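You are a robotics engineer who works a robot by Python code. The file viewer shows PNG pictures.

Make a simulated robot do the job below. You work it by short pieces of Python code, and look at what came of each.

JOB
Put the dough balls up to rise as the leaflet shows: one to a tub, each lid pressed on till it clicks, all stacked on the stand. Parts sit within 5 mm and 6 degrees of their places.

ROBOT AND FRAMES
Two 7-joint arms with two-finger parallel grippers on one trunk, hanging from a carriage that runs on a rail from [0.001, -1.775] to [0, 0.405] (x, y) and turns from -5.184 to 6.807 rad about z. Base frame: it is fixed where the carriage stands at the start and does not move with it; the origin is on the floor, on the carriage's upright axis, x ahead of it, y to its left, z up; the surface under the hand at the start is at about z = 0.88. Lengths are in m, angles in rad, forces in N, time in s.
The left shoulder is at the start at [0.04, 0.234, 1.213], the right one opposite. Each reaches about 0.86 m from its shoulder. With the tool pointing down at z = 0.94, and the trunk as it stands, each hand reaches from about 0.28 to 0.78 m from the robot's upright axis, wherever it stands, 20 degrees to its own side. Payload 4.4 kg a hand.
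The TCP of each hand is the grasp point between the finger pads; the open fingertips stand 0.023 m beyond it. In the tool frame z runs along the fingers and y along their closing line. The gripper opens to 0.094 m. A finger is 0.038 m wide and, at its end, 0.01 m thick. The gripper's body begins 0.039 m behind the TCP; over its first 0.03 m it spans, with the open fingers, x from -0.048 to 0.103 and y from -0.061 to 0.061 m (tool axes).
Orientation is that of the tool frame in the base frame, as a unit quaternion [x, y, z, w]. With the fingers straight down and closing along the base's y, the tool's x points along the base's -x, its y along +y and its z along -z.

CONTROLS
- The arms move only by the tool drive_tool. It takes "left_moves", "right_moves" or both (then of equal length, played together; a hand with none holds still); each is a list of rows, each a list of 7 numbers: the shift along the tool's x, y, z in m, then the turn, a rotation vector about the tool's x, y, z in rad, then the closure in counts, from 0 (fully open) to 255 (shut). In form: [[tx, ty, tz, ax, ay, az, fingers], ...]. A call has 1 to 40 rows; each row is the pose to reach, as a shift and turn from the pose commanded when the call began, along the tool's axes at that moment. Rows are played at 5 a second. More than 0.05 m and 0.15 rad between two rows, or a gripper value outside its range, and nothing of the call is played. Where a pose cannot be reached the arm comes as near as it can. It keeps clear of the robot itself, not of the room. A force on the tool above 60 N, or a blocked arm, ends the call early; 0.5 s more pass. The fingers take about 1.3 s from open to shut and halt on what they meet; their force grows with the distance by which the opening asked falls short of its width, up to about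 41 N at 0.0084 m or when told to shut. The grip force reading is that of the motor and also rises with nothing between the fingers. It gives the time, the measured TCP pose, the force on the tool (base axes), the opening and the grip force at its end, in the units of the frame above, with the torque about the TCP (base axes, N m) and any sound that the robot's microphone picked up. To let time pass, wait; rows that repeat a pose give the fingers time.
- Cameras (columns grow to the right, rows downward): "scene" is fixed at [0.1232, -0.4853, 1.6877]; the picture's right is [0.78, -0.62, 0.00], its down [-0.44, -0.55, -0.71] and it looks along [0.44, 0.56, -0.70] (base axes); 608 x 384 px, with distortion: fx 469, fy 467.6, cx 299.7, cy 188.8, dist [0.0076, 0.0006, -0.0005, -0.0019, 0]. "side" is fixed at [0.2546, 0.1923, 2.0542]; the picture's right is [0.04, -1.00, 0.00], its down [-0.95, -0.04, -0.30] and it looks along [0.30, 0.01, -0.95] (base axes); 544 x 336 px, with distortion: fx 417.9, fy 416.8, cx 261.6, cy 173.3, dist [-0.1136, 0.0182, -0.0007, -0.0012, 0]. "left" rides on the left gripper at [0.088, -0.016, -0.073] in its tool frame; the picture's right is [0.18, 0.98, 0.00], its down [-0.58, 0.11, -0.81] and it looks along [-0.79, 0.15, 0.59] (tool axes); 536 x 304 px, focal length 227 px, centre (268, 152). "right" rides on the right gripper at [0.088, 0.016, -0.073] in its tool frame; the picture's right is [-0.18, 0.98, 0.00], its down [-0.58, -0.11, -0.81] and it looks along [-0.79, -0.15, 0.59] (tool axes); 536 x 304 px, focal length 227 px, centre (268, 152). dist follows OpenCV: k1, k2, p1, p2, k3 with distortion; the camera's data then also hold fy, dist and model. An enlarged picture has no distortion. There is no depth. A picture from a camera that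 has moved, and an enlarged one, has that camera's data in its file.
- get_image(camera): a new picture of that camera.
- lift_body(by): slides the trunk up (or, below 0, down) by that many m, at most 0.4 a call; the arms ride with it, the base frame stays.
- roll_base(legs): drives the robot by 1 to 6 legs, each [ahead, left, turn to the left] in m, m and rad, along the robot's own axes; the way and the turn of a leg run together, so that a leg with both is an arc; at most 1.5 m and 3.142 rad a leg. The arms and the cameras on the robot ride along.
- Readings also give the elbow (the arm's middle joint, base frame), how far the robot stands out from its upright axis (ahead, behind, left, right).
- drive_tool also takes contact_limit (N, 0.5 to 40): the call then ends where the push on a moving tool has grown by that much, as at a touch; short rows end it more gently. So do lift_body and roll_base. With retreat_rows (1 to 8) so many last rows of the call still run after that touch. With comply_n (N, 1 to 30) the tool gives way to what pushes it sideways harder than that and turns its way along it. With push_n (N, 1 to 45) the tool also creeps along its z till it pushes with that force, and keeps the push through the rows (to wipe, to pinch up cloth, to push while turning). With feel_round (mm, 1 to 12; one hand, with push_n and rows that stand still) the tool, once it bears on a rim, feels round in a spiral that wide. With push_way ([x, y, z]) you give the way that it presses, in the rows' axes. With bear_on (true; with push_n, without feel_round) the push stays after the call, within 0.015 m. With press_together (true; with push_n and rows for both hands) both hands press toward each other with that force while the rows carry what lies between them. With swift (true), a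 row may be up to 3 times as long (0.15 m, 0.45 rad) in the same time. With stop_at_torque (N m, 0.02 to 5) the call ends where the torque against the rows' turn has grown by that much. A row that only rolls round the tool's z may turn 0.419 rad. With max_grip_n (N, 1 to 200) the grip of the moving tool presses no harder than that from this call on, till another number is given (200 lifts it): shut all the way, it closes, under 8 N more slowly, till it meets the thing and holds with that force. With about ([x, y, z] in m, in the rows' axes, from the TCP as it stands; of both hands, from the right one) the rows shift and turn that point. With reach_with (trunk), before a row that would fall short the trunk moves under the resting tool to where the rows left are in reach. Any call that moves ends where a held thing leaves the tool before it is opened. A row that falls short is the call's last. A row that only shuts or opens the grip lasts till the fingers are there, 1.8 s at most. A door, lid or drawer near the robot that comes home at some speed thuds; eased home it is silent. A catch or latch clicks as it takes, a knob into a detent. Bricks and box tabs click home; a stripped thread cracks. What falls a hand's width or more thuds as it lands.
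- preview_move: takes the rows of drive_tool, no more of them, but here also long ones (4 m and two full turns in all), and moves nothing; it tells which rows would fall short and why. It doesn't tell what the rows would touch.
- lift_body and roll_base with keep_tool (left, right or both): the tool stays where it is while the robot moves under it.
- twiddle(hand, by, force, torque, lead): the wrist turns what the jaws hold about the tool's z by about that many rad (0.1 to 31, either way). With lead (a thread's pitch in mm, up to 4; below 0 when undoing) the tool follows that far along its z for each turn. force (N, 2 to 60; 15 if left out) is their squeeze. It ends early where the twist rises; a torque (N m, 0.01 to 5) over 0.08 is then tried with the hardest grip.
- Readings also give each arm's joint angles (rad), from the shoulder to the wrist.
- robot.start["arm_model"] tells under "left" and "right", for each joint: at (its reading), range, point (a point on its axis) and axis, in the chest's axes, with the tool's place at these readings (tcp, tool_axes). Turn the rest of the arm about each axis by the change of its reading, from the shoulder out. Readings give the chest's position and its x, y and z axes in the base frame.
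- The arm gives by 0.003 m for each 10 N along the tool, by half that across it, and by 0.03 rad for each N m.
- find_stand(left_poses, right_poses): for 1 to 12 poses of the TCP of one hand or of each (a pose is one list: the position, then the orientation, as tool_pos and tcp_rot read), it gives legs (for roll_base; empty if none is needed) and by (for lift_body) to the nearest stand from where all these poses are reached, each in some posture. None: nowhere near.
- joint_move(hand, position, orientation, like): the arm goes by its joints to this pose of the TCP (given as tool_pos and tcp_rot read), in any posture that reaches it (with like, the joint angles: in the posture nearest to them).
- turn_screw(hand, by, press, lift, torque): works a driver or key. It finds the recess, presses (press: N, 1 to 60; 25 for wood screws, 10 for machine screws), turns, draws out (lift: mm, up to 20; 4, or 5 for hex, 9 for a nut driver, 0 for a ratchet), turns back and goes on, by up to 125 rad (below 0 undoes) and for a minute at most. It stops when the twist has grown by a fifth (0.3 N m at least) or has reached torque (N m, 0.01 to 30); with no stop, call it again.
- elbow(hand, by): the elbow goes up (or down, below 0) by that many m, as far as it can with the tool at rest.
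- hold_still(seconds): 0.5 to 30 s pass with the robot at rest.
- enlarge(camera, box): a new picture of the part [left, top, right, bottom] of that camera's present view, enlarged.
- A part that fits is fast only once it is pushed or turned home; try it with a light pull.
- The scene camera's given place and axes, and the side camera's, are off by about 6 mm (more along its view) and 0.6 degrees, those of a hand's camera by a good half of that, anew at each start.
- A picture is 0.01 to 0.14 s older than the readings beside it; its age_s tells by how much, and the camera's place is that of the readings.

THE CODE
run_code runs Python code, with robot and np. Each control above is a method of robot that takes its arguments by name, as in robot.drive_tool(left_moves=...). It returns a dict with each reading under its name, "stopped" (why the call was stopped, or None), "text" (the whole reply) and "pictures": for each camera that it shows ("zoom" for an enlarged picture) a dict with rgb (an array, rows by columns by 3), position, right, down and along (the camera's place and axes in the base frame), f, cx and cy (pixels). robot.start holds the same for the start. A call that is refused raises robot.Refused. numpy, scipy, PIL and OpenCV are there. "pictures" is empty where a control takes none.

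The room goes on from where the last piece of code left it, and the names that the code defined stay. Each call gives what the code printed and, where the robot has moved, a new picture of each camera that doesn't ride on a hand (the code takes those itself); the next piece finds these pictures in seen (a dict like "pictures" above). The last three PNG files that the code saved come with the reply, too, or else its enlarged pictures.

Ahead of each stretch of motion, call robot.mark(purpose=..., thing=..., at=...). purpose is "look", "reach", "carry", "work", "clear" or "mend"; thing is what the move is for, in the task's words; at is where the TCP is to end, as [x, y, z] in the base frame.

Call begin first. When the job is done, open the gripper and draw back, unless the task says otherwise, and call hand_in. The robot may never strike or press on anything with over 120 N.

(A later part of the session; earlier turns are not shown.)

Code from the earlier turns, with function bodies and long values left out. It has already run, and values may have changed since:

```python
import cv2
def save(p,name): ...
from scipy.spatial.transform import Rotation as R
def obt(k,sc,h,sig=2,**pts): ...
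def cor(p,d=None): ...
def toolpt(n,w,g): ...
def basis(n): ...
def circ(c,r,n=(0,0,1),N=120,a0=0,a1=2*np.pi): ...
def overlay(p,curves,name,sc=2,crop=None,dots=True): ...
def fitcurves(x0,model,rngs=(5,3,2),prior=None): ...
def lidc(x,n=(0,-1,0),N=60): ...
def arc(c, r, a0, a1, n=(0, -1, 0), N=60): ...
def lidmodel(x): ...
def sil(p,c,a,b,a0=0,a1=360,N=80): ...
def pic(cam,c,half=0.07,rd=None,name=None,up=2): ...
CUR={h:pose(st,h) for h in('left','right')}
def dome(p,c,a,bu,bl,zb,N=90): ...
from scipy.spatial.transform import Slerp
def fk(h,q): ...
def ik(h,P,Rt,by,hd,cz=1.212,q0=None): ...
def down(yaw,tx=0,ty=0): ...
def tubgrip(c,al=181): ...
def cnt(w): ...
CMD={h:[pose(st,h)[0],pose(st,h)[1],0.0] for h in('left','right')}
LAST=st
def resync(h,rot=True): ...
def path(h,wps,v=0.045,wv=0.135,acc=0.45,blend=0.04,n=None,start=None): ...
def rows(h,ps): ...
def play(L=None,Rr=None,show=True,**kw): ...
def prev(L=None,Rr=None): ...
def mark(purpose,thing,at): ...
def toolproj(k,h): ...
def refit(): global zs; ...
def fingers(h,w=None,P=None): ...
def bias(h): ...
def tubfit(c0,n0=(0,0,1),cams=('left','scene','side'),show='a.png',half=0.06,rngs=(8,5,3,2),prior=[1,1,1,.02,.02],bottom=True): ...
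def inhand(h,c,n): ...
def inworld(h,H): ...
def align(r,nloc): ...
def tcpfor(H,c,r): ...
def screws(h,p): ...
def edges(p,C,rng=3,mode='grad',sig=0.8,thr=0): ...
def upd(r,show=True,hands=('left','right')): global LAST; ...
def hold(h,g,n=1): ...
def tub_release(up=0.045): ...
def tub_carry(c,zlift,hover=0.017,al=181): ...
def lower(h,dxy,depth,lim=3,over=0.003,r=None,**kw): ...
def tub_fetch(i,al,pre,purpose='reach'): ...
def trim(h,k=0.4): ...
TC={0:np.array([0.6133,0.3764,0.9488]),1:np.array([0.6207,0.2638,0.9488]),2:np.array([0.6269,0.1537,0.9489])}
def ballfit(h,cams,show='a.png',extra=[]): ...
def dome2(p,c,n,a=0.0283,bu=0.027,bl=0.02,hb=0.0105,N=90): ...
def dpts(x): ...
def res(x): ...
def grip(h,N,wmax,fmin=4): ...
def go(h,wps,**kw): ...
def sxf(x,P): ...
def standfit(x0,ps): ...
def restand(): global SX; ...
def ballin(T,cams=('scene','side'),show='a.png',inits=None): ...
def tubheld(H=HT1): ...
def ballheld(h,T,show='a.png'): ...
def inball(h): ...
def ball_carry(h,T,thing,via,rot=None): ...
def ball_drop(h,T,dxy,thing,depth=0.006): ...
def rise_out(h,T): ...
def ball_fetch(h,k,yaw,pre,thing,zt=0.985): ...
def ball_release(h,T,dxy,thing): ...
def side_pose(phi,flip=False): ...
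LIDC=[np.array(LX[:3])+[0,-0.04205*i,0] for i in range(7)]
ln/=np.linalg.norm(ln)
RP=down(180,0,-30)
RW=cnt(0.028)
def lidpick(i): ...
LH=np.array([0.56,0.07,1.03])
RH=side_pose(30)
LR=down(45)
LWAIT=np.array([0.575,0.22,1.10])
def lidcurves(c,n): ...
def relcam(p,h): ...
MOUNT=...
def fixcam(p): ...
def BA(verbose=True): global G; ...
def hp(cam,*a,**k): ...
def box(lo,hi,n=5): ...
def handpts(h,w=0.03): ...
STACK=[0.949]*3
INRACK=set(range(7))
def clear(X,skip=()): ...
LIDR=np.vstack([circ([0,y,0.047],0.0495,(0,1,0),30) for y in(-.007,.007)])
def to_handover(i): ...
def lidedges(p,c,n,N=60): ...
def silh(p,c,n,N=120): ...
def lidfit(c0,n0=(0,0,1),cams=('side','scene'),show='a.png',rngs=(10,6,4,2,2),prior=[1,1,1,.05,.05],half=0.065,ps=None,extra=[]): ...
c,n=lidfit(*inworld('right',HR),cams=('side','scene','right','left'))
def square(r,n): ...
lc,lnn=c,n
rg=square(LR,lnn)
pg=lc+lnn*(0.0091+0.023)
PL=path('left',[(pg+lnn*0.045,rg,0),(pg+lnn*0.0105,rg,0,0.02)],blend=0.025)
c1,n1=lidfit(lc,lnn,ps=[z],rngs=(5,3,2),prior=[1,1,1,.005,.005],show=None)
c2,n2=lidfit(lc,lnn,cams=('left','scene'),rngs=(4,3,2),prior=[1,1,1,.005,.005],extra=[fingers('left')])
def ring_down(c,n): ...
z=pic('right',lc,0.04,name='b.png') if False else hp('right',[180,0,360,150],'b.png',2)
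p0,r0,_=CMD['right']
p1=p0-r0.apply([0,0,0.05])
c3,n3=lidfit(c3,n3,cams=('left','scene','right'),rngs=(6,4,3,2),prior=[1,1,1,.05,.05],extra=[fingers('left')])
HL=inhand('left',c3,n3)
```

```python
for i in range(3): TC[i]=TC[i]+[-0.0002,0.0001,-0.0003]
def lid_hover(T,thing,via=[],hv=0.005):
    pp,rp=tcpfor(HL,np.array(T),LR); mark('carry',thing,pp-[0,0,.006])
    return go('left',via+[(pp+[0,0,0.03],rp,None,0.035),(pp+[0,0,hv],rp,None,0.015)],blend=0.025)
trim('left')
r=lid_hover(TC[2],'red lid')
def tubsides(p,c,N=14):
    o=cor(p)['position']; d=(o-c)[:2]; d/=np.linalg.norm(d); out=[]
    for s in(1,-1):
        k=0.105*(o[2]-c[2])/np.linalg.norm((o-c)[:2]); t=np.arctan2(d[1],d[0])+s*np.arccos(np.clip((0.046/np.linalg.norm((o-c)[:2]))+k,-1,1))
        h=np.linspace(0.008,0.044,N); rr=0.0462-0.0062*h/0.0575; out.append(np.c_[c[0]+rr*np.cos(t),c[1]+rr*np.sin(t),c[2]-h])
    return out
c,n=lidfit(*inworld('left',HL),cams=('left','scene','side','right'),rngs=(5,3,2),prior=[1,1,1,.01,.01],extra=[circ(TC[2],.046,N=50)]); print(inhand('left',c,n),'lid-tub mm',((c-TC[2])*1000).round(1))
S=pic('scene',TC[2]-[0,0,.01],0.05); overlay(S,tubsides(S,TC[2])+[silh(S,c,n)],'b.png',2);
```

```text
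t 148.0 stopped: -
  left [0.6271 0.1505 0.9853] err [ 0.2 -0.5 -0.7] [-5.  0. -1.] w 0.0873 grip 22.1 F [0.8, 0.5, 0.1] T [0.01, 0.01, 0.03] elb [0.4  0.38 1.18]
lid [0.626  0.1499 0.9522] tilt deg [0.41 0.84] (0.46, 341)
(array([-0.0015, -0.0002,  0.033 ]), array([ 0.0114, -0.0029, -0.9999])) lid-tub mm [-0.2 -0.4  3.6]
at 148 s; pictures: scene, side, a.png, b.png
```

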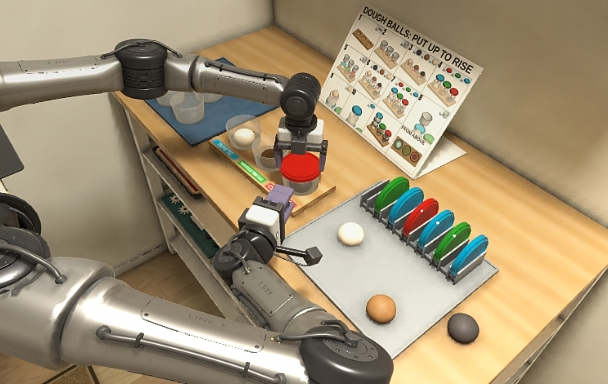

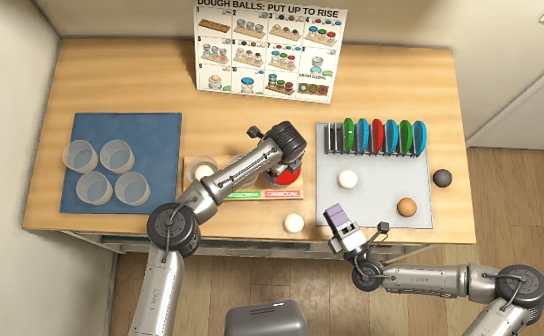

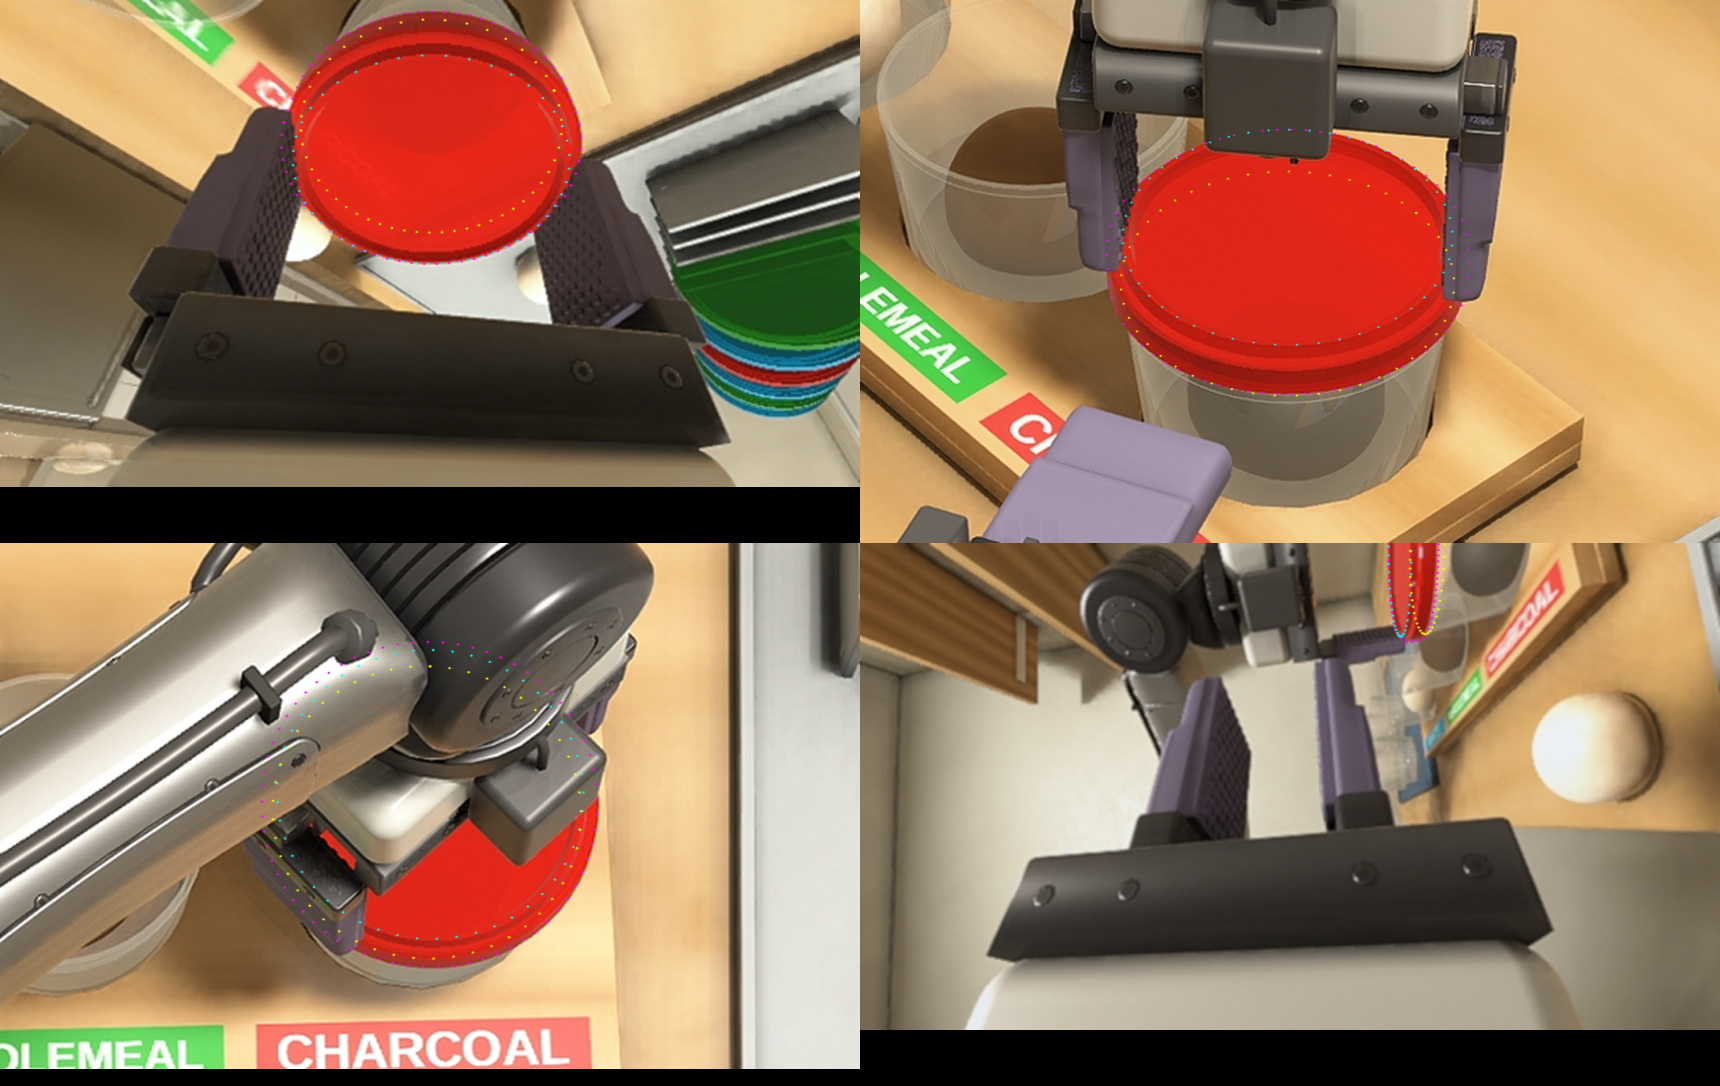

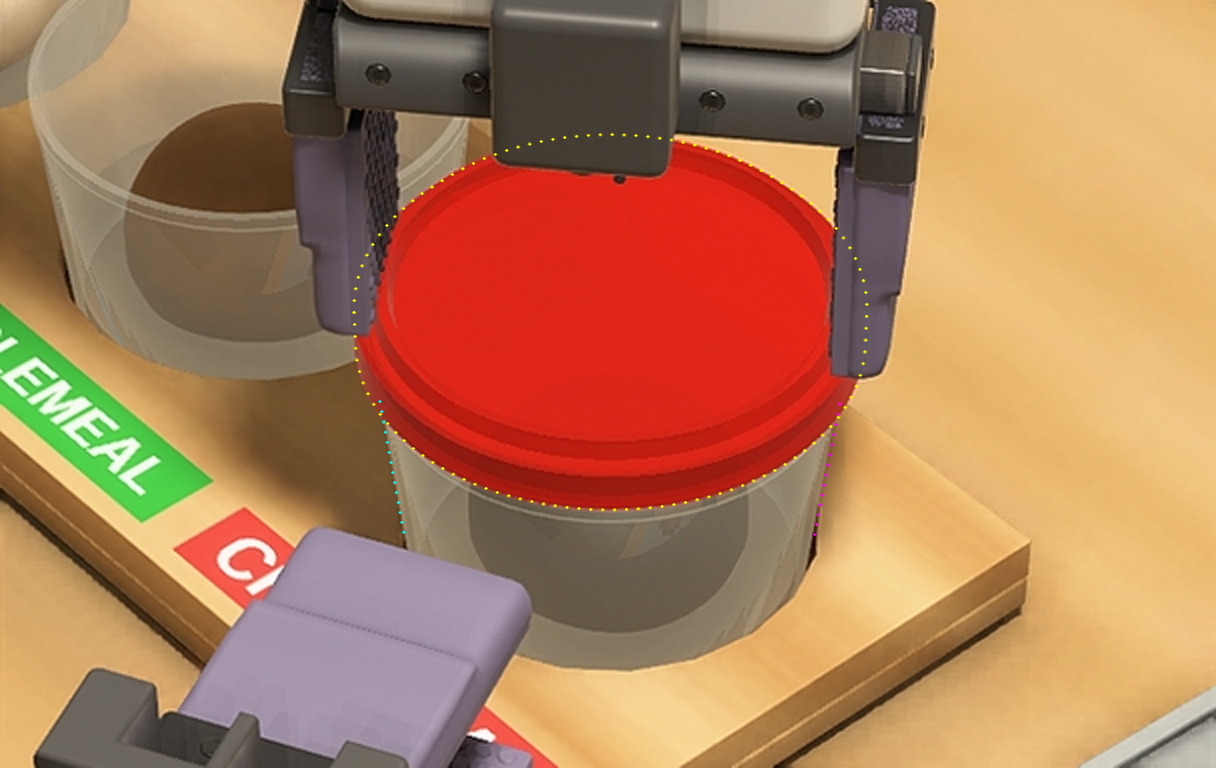

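```python
trim('left'); p0,r0,_=CMD['left']; mark('work','red lid',p0-[0,0,.0105]); z0=CUR['left'][0][2]
r=play([(p0+[0.0002,0.0003,-d],r0,255) for d in np.arange(0.002,0.0141,0.002)],contact_limit=8)
if r['stopped']: CMD['left'][0]=np.r_[p0[:2]+[0.0002,0.0003],CUR['left'][0][2]-0.001]
print('went down',z0-CUR['left'][0][2])
c,n=lidfit(*inworld('left',HL),cams=('left','scene','side','right'),rngs=(5,3,2),prior=[1,1,1,.02,.02]); print(inhand('left',c,n),'lid-tub mm',((c-TC[2])*1000).round(1))
```

```text
t 149.8 stopped: - heard: snap
  left [0.6276 0.1505 0.9759] err [ 0.3 -0.8  4.3] [-0. -0. -1.] w 0.0873 grip 22.1 F [-2.8, 0.6, 6.9] T [0.14, 0.01, 0.03] elb [0.4  0.38 1.18]
went down 0.009219902241887956
lid [0.6269 0.1497 0.9426] tilt deg [0.67 0.18] (0.44, 329)
(array([-0.0011,  0.0001,  0.0328]), array([ 0.0113,  0.006 , -0.9999])) lid-tub mm [ 0.6 -0.6 -5.9]
at 150 s; pictures: scene, side, a.png
```

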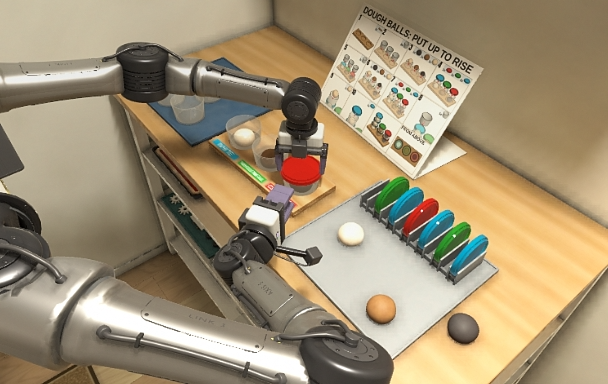

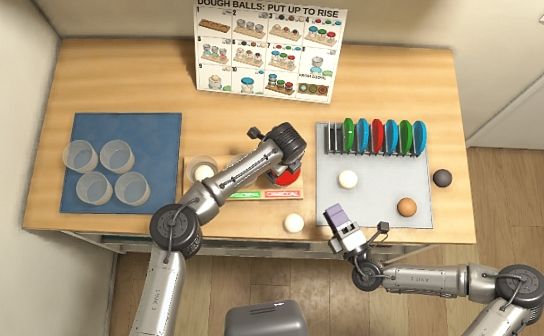

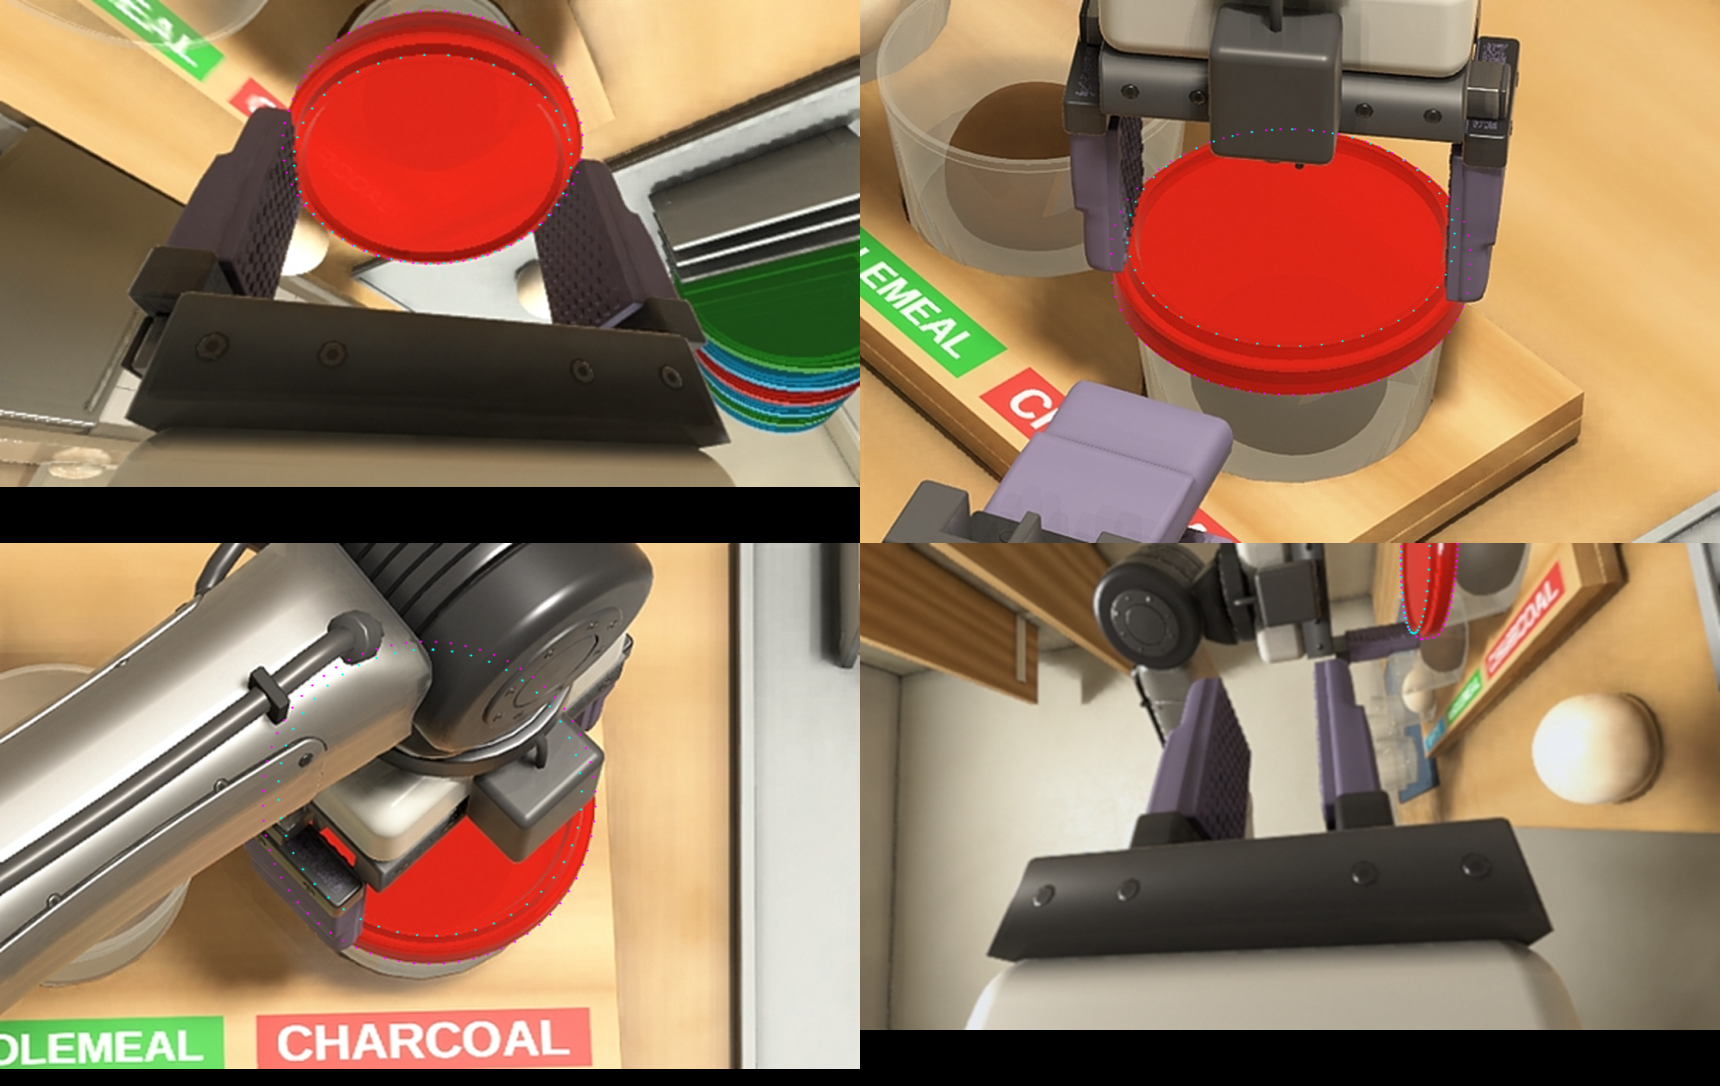

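```python
p0,r0,_=CMD['left']; zc=CUR['left'][0][2]
r=play([(p0+[0,0,-d],r0,255) for d in(0.002,0.004,0.004)])
S0=pic('scene',TC[2]-[0,0,.02],0.045)
pu=np.r_[p0[:2],zc+0.0035]
r=play([(p0+[0,0,.001],r0,255),(pu,r0,255),(pu,r0,255),(pu,r0,255)])
S1=pic('scene',TC[2]-[0,0,.02],0.045)
save(cv2.resize(np.hstack([S0['rgb'][100:,150:460],S1['rgb'][100:,150:460]]),None,fx=2.5,fy=2.5,interpolation=cv2.INTER_CUBIC),'a.png')
```

```text
t 150.5 stopped: -
  left [0.6279 0.1506 0.9756] err [ 0.6 -0.7  8. ] [ 0. -2. -1.] w 0.0873 grip 20.9 F [-3.8, 0.5, 14.3] T [0.18, 0.03, 0.01] elb [0.39 0.38 1.18]
t 151.4 stopped: -
  left [0.629  0.152  0.9792] err [1.7 0.7 0.3] [-3.  1.  0.] w 0.0873 grip 21.9 F [0.2, -0.4, 0.0] T [-0.03, 0.01, 0.03] elb [0.4  0.38 1.18]
at 151 s; pictures: scene, side, a.png
```

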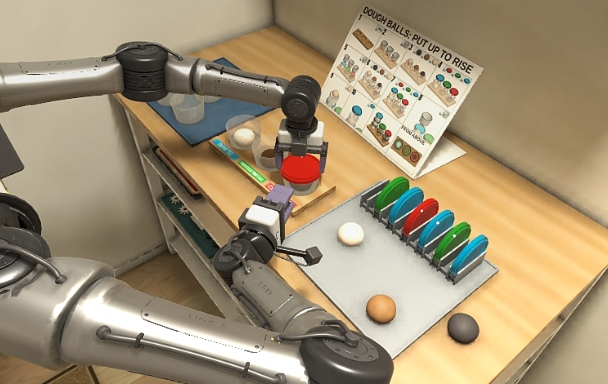

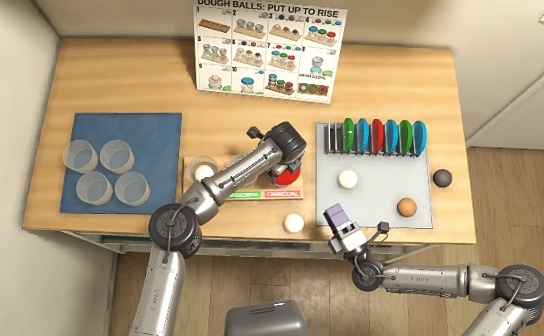

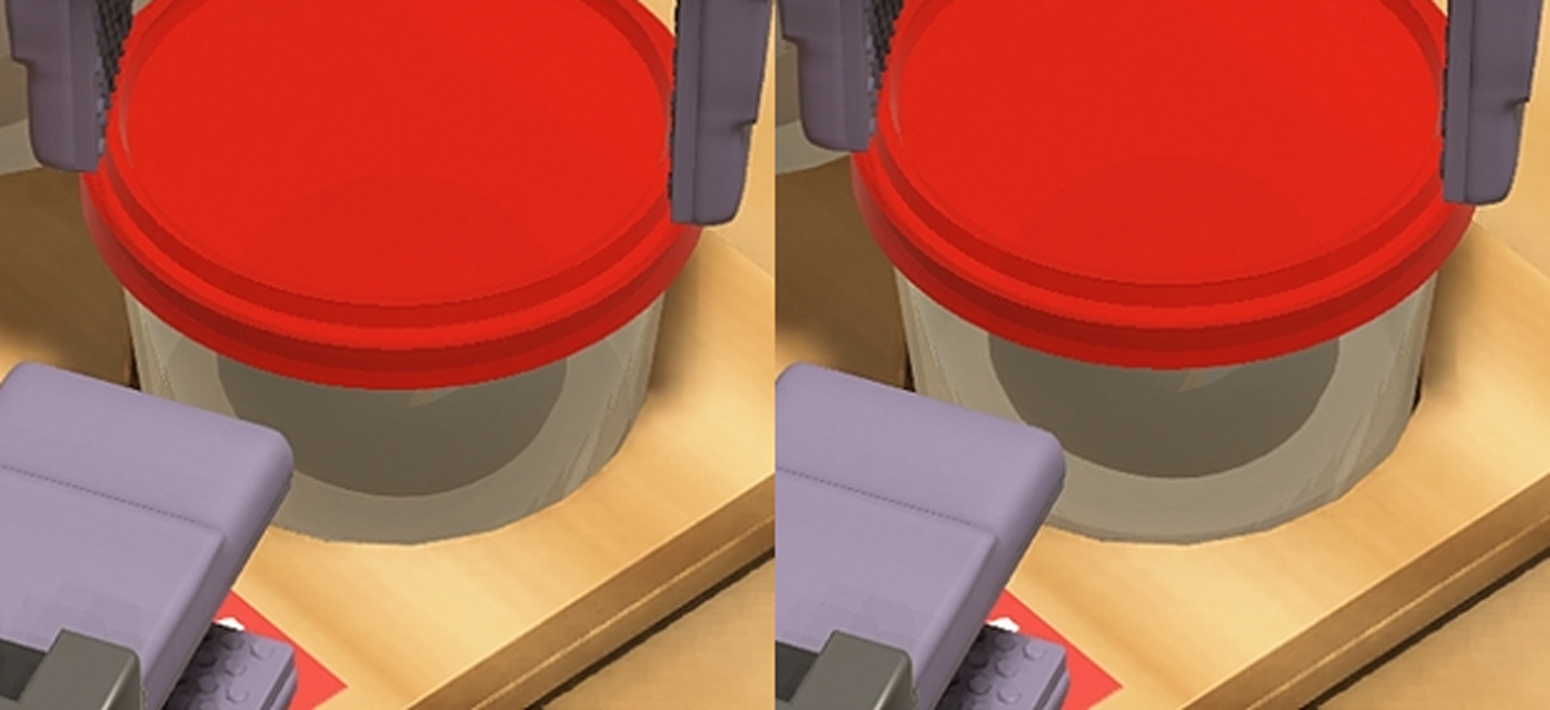

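```python
def lid_setdown(i,thing,dxy=(0,0)):
    p0,r0,_=CMD['left']; p1=p0+[dxy[0],dxy[1],-0.0040]; mark('work',thing,p1)
    play([((p0+p1)/2,r0,255),(p1,r0,255)],show=False); print('down',CUR['left'][0],LAST['left_wrist_force'])
    mark('clear',thing,p1+[0,0,.04]); play(hold('left',0),show=False,max_grip_n=200); print('open',CUR['left'][2])
def lid_fetch(i,thing,PL=None,pre=[]):
    pk=lidpick(i); back=-RP.apply([0,0,1]); p0,r0,_=CMD['right']; sl=Slerp([0,1],R.concatenate([r0,RP]))
    PR=path('right',pre+[([0.56,(p0[1]+pk[1])/2-0.01,1.06],sl(0.55),RW),(pk+back*0.085,RP,RW),(pk+back*0.035,RP,RW,0.03),(pk,RP,RW,0.018)],blend=0.03)
    print([clear(p+r.apply(handpts('right',0.028)),skip=('lid%d'%i,)) for p,r,g in PR][::2])
    t=prev(PL,PR)['text']; assert 'every row' in t
    mark('reach',thing,pk); play(PL,PR,max_grip_n=200)
    z=hp('right'); overlay(z,lidcurves(LIDC[i],ln)+[fingers('right')],'b.png',1.6)
lid_setdown(2,'red lid',(-0.0005,0))
STACK[2]=0.957
p0=CMD['left'][0]; PL=path('left',[(p0+[0,0,.05],None,None,0.025),(LWAIT,LR,0)])
lid_fetch(1,'green lid',PL)
c,n=lidfit(TC[2]-[0,0,.006],cams=('side','scene'),rngs=(6,4,2),prior=[1,1,1,.02,.02]); LIDPOS={(2,0):c}
```

```text
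down [0.6271 0.1503 0.9756] [-0.2, 0.0, -0.1]
open 0.0941
['table 87', 'table 90', 'table 97', 'table 96', 'W3 98', 'W3 95', 'W3 93', 'lid2 83', 'lid2 59', 'lid2 8', 'lid2 5']
22 rows: every row is in reach
t 157.3 stopped: -
  left [0.5754 0.2201 1.1   ] err [0.4 0.1 0. ] [-2. -1.  0.] w 0.0941 grip 0.1 F [-0.6, -0.5, 0.6] T [0.0, 0.02, -0.03] elb [0.39 0.5  1.24]
  right [ 0.7162 -0.0368  0.9778] err [-1.1  1.6 -0.2] [-2. -2.  1.] w 0.028 grip 0.3 F [0.6, -0.9, -0.9] T [0.02, -0.01, -0.02] elb [ 0.38 -0.23  1.17]
lid [0.6266 0.1498 0.942 ] tilt deg [0.05 0.18] (0.24, 223)
at 157 s; pictures: scene, side, b.png, a.png
```

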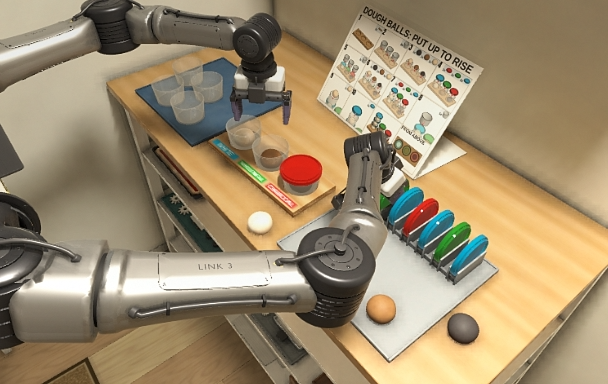

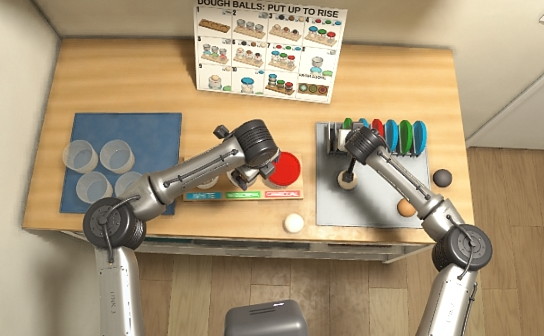

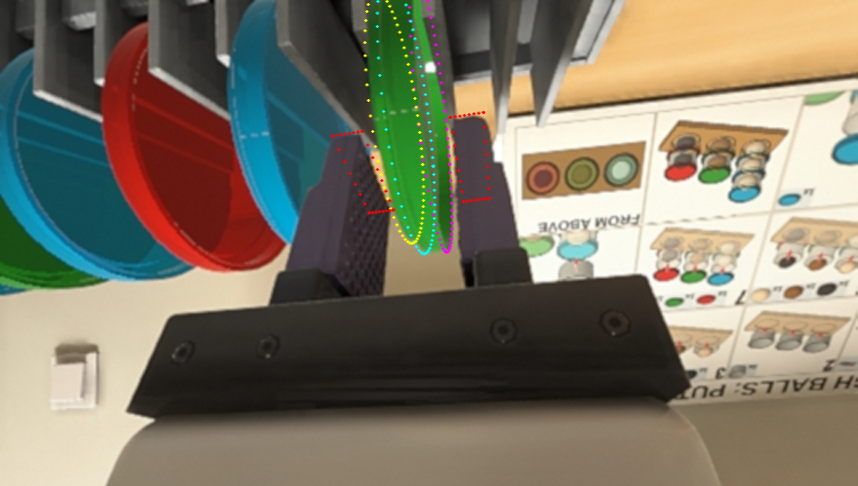

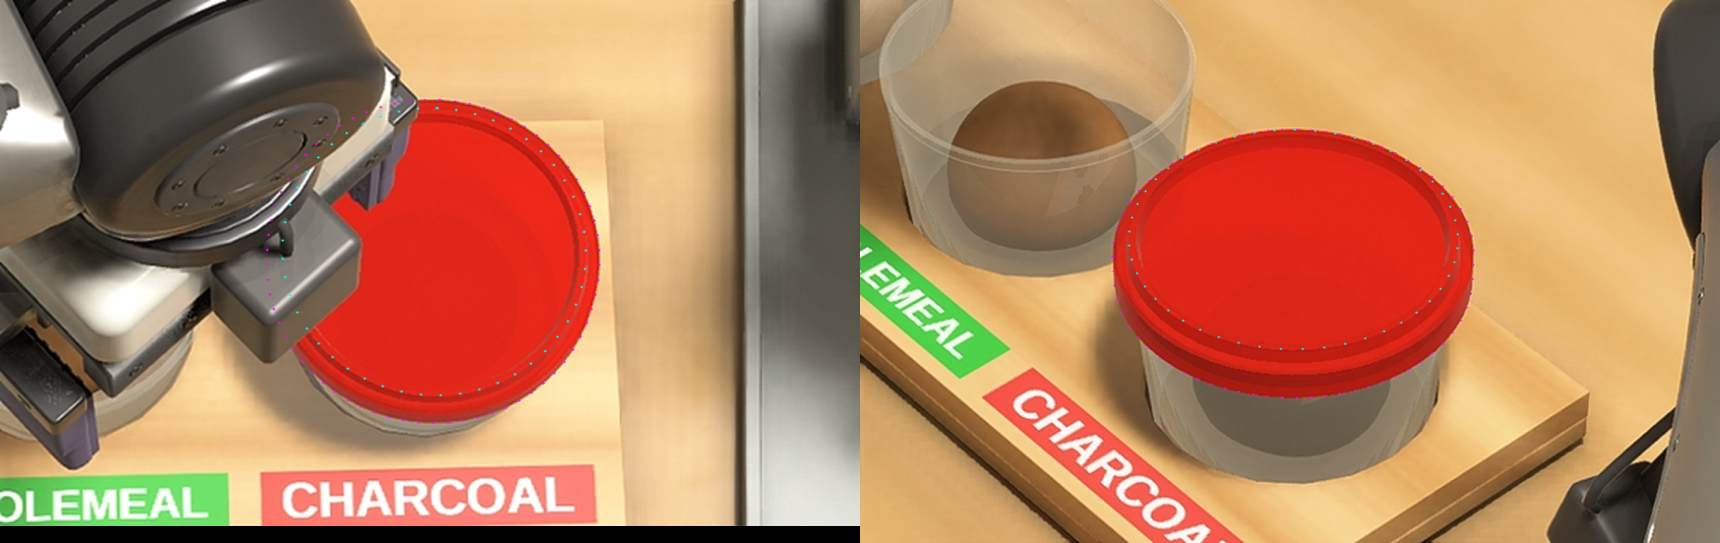

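```python
RIMZ=0.9485
for i in(0,1): TC[i],n=tubfit(np.r_[TC[i][:2],RIMZ],cams=('scene','side'),rngs=(4,2,2),bottom=False,show=None,prior=[1,1,.0002,.001,.001])
HR=(np.array([0.0008,0.0085,0.047]),np.array([0.0027,-0.9992,0.04]))
def handover1(i,thing):
    trim('right'); grip('right',20,0.02); assert 0.011<CUR['right'][2]<0.016
    PR=to_handover(i); INRACK.discard(i); p,r_,_=PR[-1]; c=p+r_.apply(HR[0]); n=r_.apply(HR[1]); rg=square(LR,n); pg=c+n*(0.0091+0.023)
    PL=path('left',[(pg+n*0.05,rg,0),(pg+n*0.014,rg,0,0.02)],blend=0.025); PL=hold('left',0,len(PR)-4)+PL
    t=prev(PL,PR)['text']; assert 'every row' in t
    mark('carry',thing,p); r=play(PL,PR); assert not r['stopped']
    c1,n1=lidfit(*inworld('right',HR),cams=('left','scene','right'),rngs=(10,6,4,3,2),prior=[1,1,1,.03,.03],extra=[fingers('left')]); print('  right',inhand('right',c1,n1)); print('  left',inhand('left',c1,n1))
    c2,n2=lidfit(c1,n1,cams=('left',),rngs=(4,3,2),prior=[1,1,.001,.003,.003],show=None); print('  left cam only',inhand('left',c2,n2))
    return c2,n2
c2,n2=handover1(1,'green lid')
```

```text
tub rim [0.6143 0.3741 0.9481] tilt deg [0.03 0.03] foot [0.6143 0.3741 0.8906] (0.25, 148)
tub rim [0.6199 0.2614 0.9487] tilt deg [-0.01  0.01] foot [0.62   0.2614 0.8912] (0.25, 169)
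grip 158.7 0.0131 18.7 0 [1.7, 1.4, -1.0]
24 rows: every row is in reach
t 160.5 stopped: stopped in row 7 (right hand): the held thing left the tool; the commanded pose is now the measured one
  left [0.5768 0.2206 1.1008] err [ 14.7 150.5  26.4] [ 18. -36.   0.] w 0.0941 grip 0.0 F [0.2, -0.1, -0.6] T [0.03, 0.02, 0.0] elb [0.39 0.5  1.24]
  right [ 0.6381 -0.0374  1.0544] err [118.8 -83.9  17.6] [ 1041.  1025. -1029.] w 0.0001 grip 29.2 F [0.7, 0.3, 1.3] T [-0.02, 0.02, 0.01] elb [ 0.34 -0.29  1.21]
Traceback (most recent call last):
  File "code79", line 13, in <module>
    c2,n2=handover1(1,'green lid')
          ~~~~~~~~~^^^^^^^^^^^^^^^
  File "code79", line 9, in handover1
    mark('carry',thing,p); r=play(PL,PR); assert not r['stopped']
                                                 ^^^^^^^^^^^^^^^^
AssertionError
at 161 s; pictures: scene, side, 396_zoom.png, 397_zoom.png, 398_zoom.png
```

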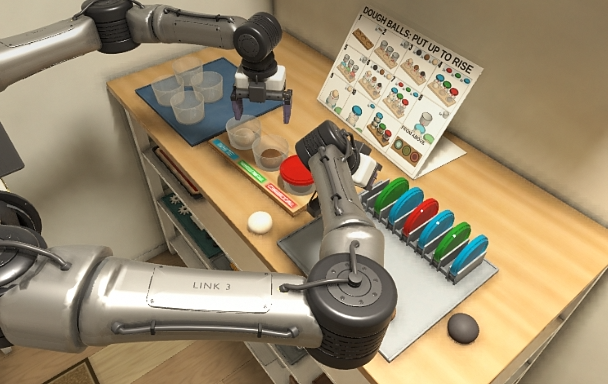

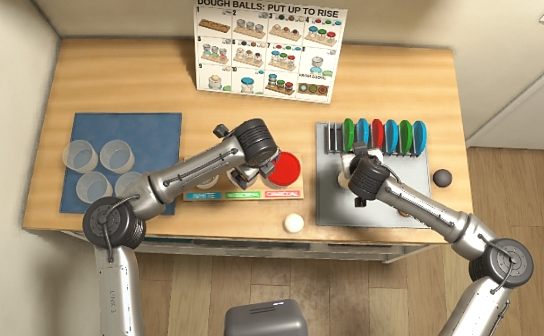

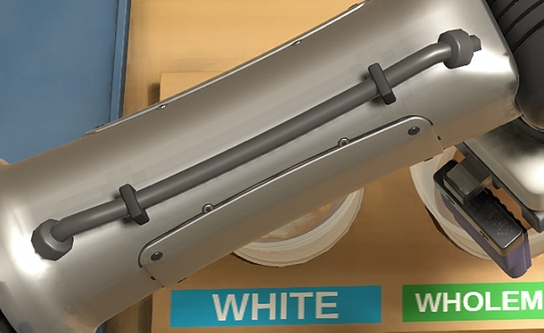

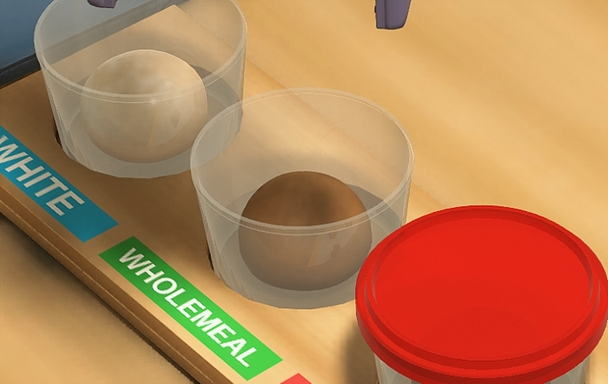

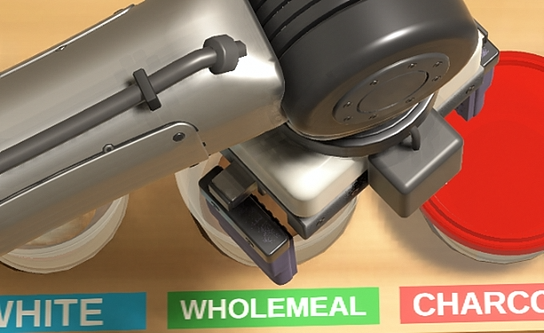

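```python
INRACK.add(1)
for h in MOUNT: resync(h)
CMD['left'][1]=LR; CMD['left'][2]=0; CMD['right'][2]=255
ps=[pic('side',LIDC[1],0.06),pic('scene',LIDC[1],0.06),hp('right')]
ims=[overlay(p,lidcurves(LIDC[1],ln),None,2) for p in ps]
for i,nm in zip(ims,'abc'): save(i,nm+'.png')
```

```text
at 161 s; pictures: a.png, b.png, c.png
```

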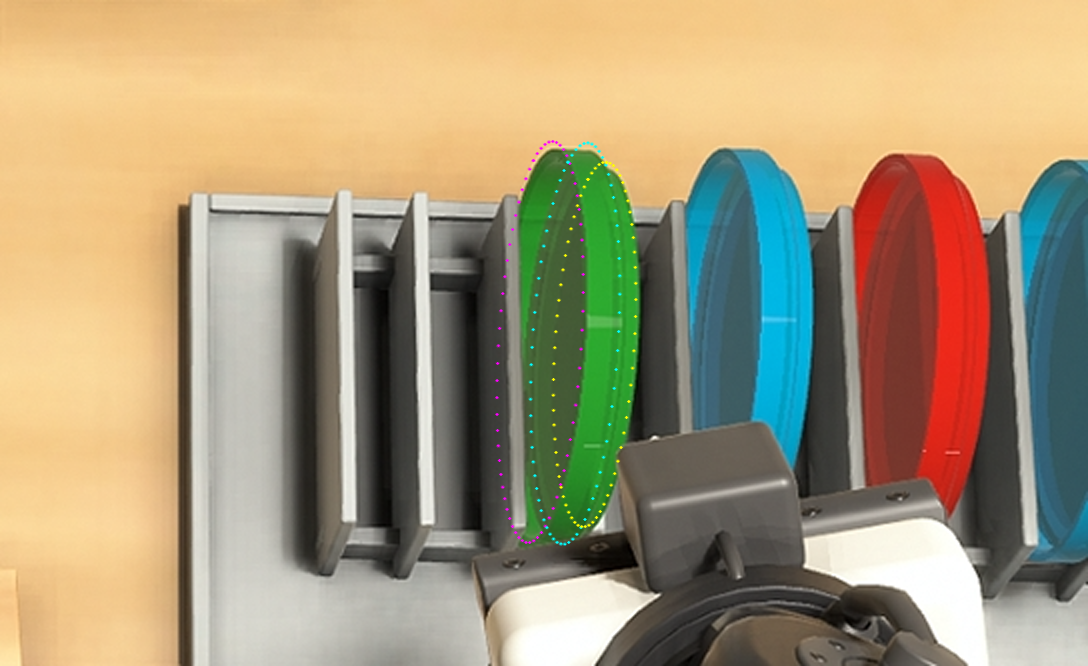

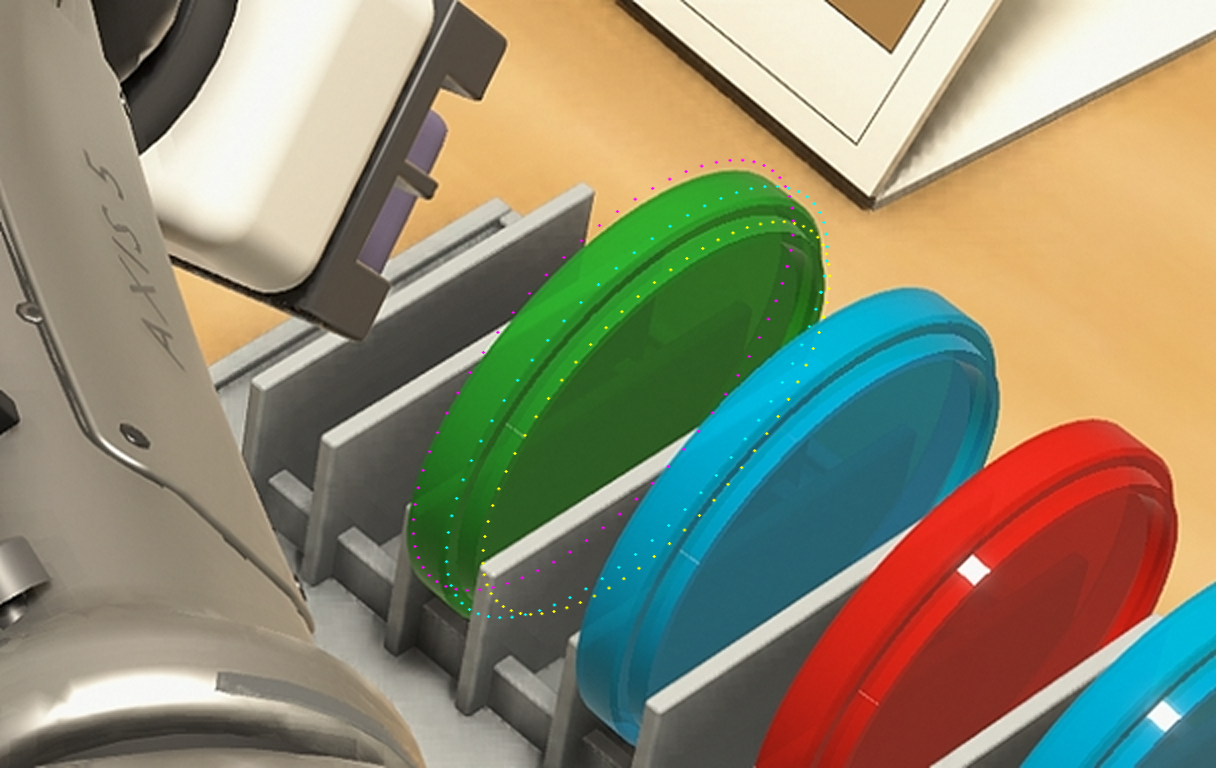

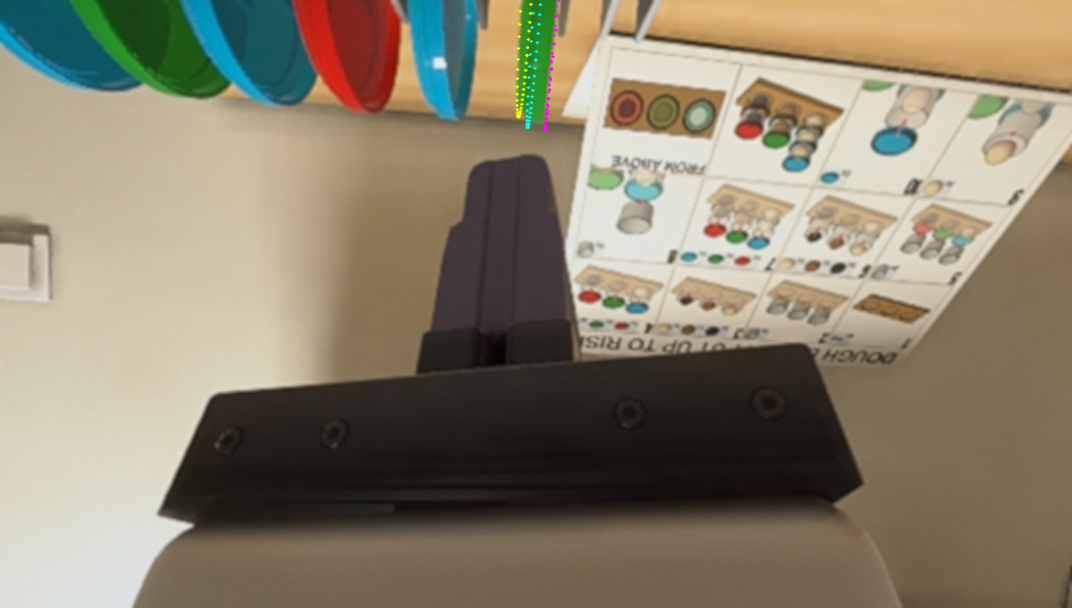

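```python
LIDC[1]=LIDC[1]+[-0.0015,0,0]
def squeeze(h,w,fmin=12):
    P=hold(h,cnt(w)); r=play(P,max_grip_n=200,show=False) if h=='left' else play(None,P,max_grip_n=200,show=False); k=0
    while r[h+'_gripper_force']<fmin and k<2:
        P=hold(h,cnt(w),2); r=play(P,show=False) if h=='left' else play(None,P,show=False); k+=1
    print('grip',r['t'],r[h+'_gripper_width'],r[h+'_gripper_force'],k,r[h+'_wrist_force']); return r
def to_handover(i):
    p0=CMD['right'][0]; ph=LH+[0,0,0.0068]-RH.apply([0,0,0.047]); sl=Slerp([0,1],R.concatenate([RP,RH]))
    return path('right',[(p0+[-0.003,0,0.055],None,None,0.016),([0.61,p0[1],1.055],sl(0.2),None,0.035),([0.535,(p0[1]+2*ph[1])/3,1.05],sl(0.7),None),(ph,RH,None)],blend=0.022)
def handover1(i,thing):
    trim('right'); squeeze('right',0.007); assert 0.011<CUR['right'][2]<0.016
    PR=to_handover(i); INRACK.discard(i); p,r_,_=PR[-1]; c=p+r_.apply(HR[0]); n=r_.apply(HR[1]); rg=square(LR,n); pg=c+n*(0.0091+0.023)
    print([clear(p+r.apply(LIDR),skip=('rack',)) for p,r,g in PR][:12:2])
    PL=path('left',[(pg+n*0.05,rg,0),(pg+n*0.014,rg,0,0.02)],blend=0.025); PL=hold('left',0,len(PR)-4)+PL
    t=prev(PL,PR)['text']; assert 'every row' in t
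    mark('carry',thing,p); r=play(PL,PR); assert not r['stopped']
    c1,n1=lidfit(*inworld('right',HR),cams=('left','scene','right'),rngs=(10,6,4,3,2),prior=[1,1,1,.03,.03],extra=[fingers('left')]); print('  right',inhand('right',c1,n1)); print('  left',inhand('left',c1,n1))
    c2,n2=lidfit(c1,n1,cams=('left',),rngs=(4,3,2),prior=[1,1,.001,.003,.003],show=None); print('  left cam only',inhand('left',c2,n2))
    return c2,n2
pk=lidpick(1); back=-RP.apply([0,0,1]); mark('mend','green lid',pk)
go('right',[(pk+back*0.065,RP,RW,0.03),(pk+back*0.035,RP,RW,0.02)],blend=0.015,max_grip_n=200); trim('right',0.7)
go('right',[(pk,RP,RW,0.018)])
c2,n2=handover1(1,'green lid')
```

```text
t 162.2 stopped: -
  right [ 0.6969 -0.0382  1.0081] err [-1.4  0.2 -0.2] [-2. -0. -1.] w 0.0282 grip 0.1 F [-0.7, 0.1, 0.6] T [-0.01, 0.01, 0.03] elb [ 0.37 -0.25  1.19]
t 163.4 stopped: -
  right [ 0.7161 -0.0383  0.9772] err [ 0.3  0.1 -0.8] [-2. -0. -1.] w 0.0282 grip 0.0 F [0.3, -0.6, 0.0] T [0.0, -0.01, -0.02] elb [ 0.38 -0.23  1.17]
grip 164.7 0.0129 23.9 0 [1.6, 1.3, 0.4]
['table 2', 'lid2 26', 'lid2 22', 'lid2 27', 'lid2 51', 'W3 60']
25 rows: every row is in reach
t 170.2 stopped: -
  left [0.5605 0.0685 1.0732] err [-1.6 -1.6 -1.2] [-5. -2.  3.] w 0.0941 grip 0.0 F [-0.3, 0.9, 1.1] T [-0.01, 0.0, 0.0] elb [0.4  0.35 1.23]
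  right [0.5181 0.0467 1.037 ] err [-1.2  0.2  0.2] [3. 3. 0.] w 0.0129 grip 23.7 F [-0.2, -0.1, -0.5] T [0.01, 0.04, -0.02] elb [ 0.32 -0.32  1.19]
lid [0.5597 0.0688 1.0289] tilt deg [1.62 0.68] (0.47, 256)
  right (array([0.0015, 0.0086, 0.0467]), array([-0.0021, -0.9996,  0.029 ]))
  left (array([ 0.0008, -0.0007,  0.0445]), array([-0.0105,  0.0032, -0.9999]))
lid [0.5601 0.0686 1.0288] tilt deg [1.62 0.65] (0.02, 88)
  left cam only (array([ 0.001 , -0.0002,  0.0446]), array([-0.0109,  0.0036, -0.9999]))
at 170 s; pictures: scene, side, a.png
```

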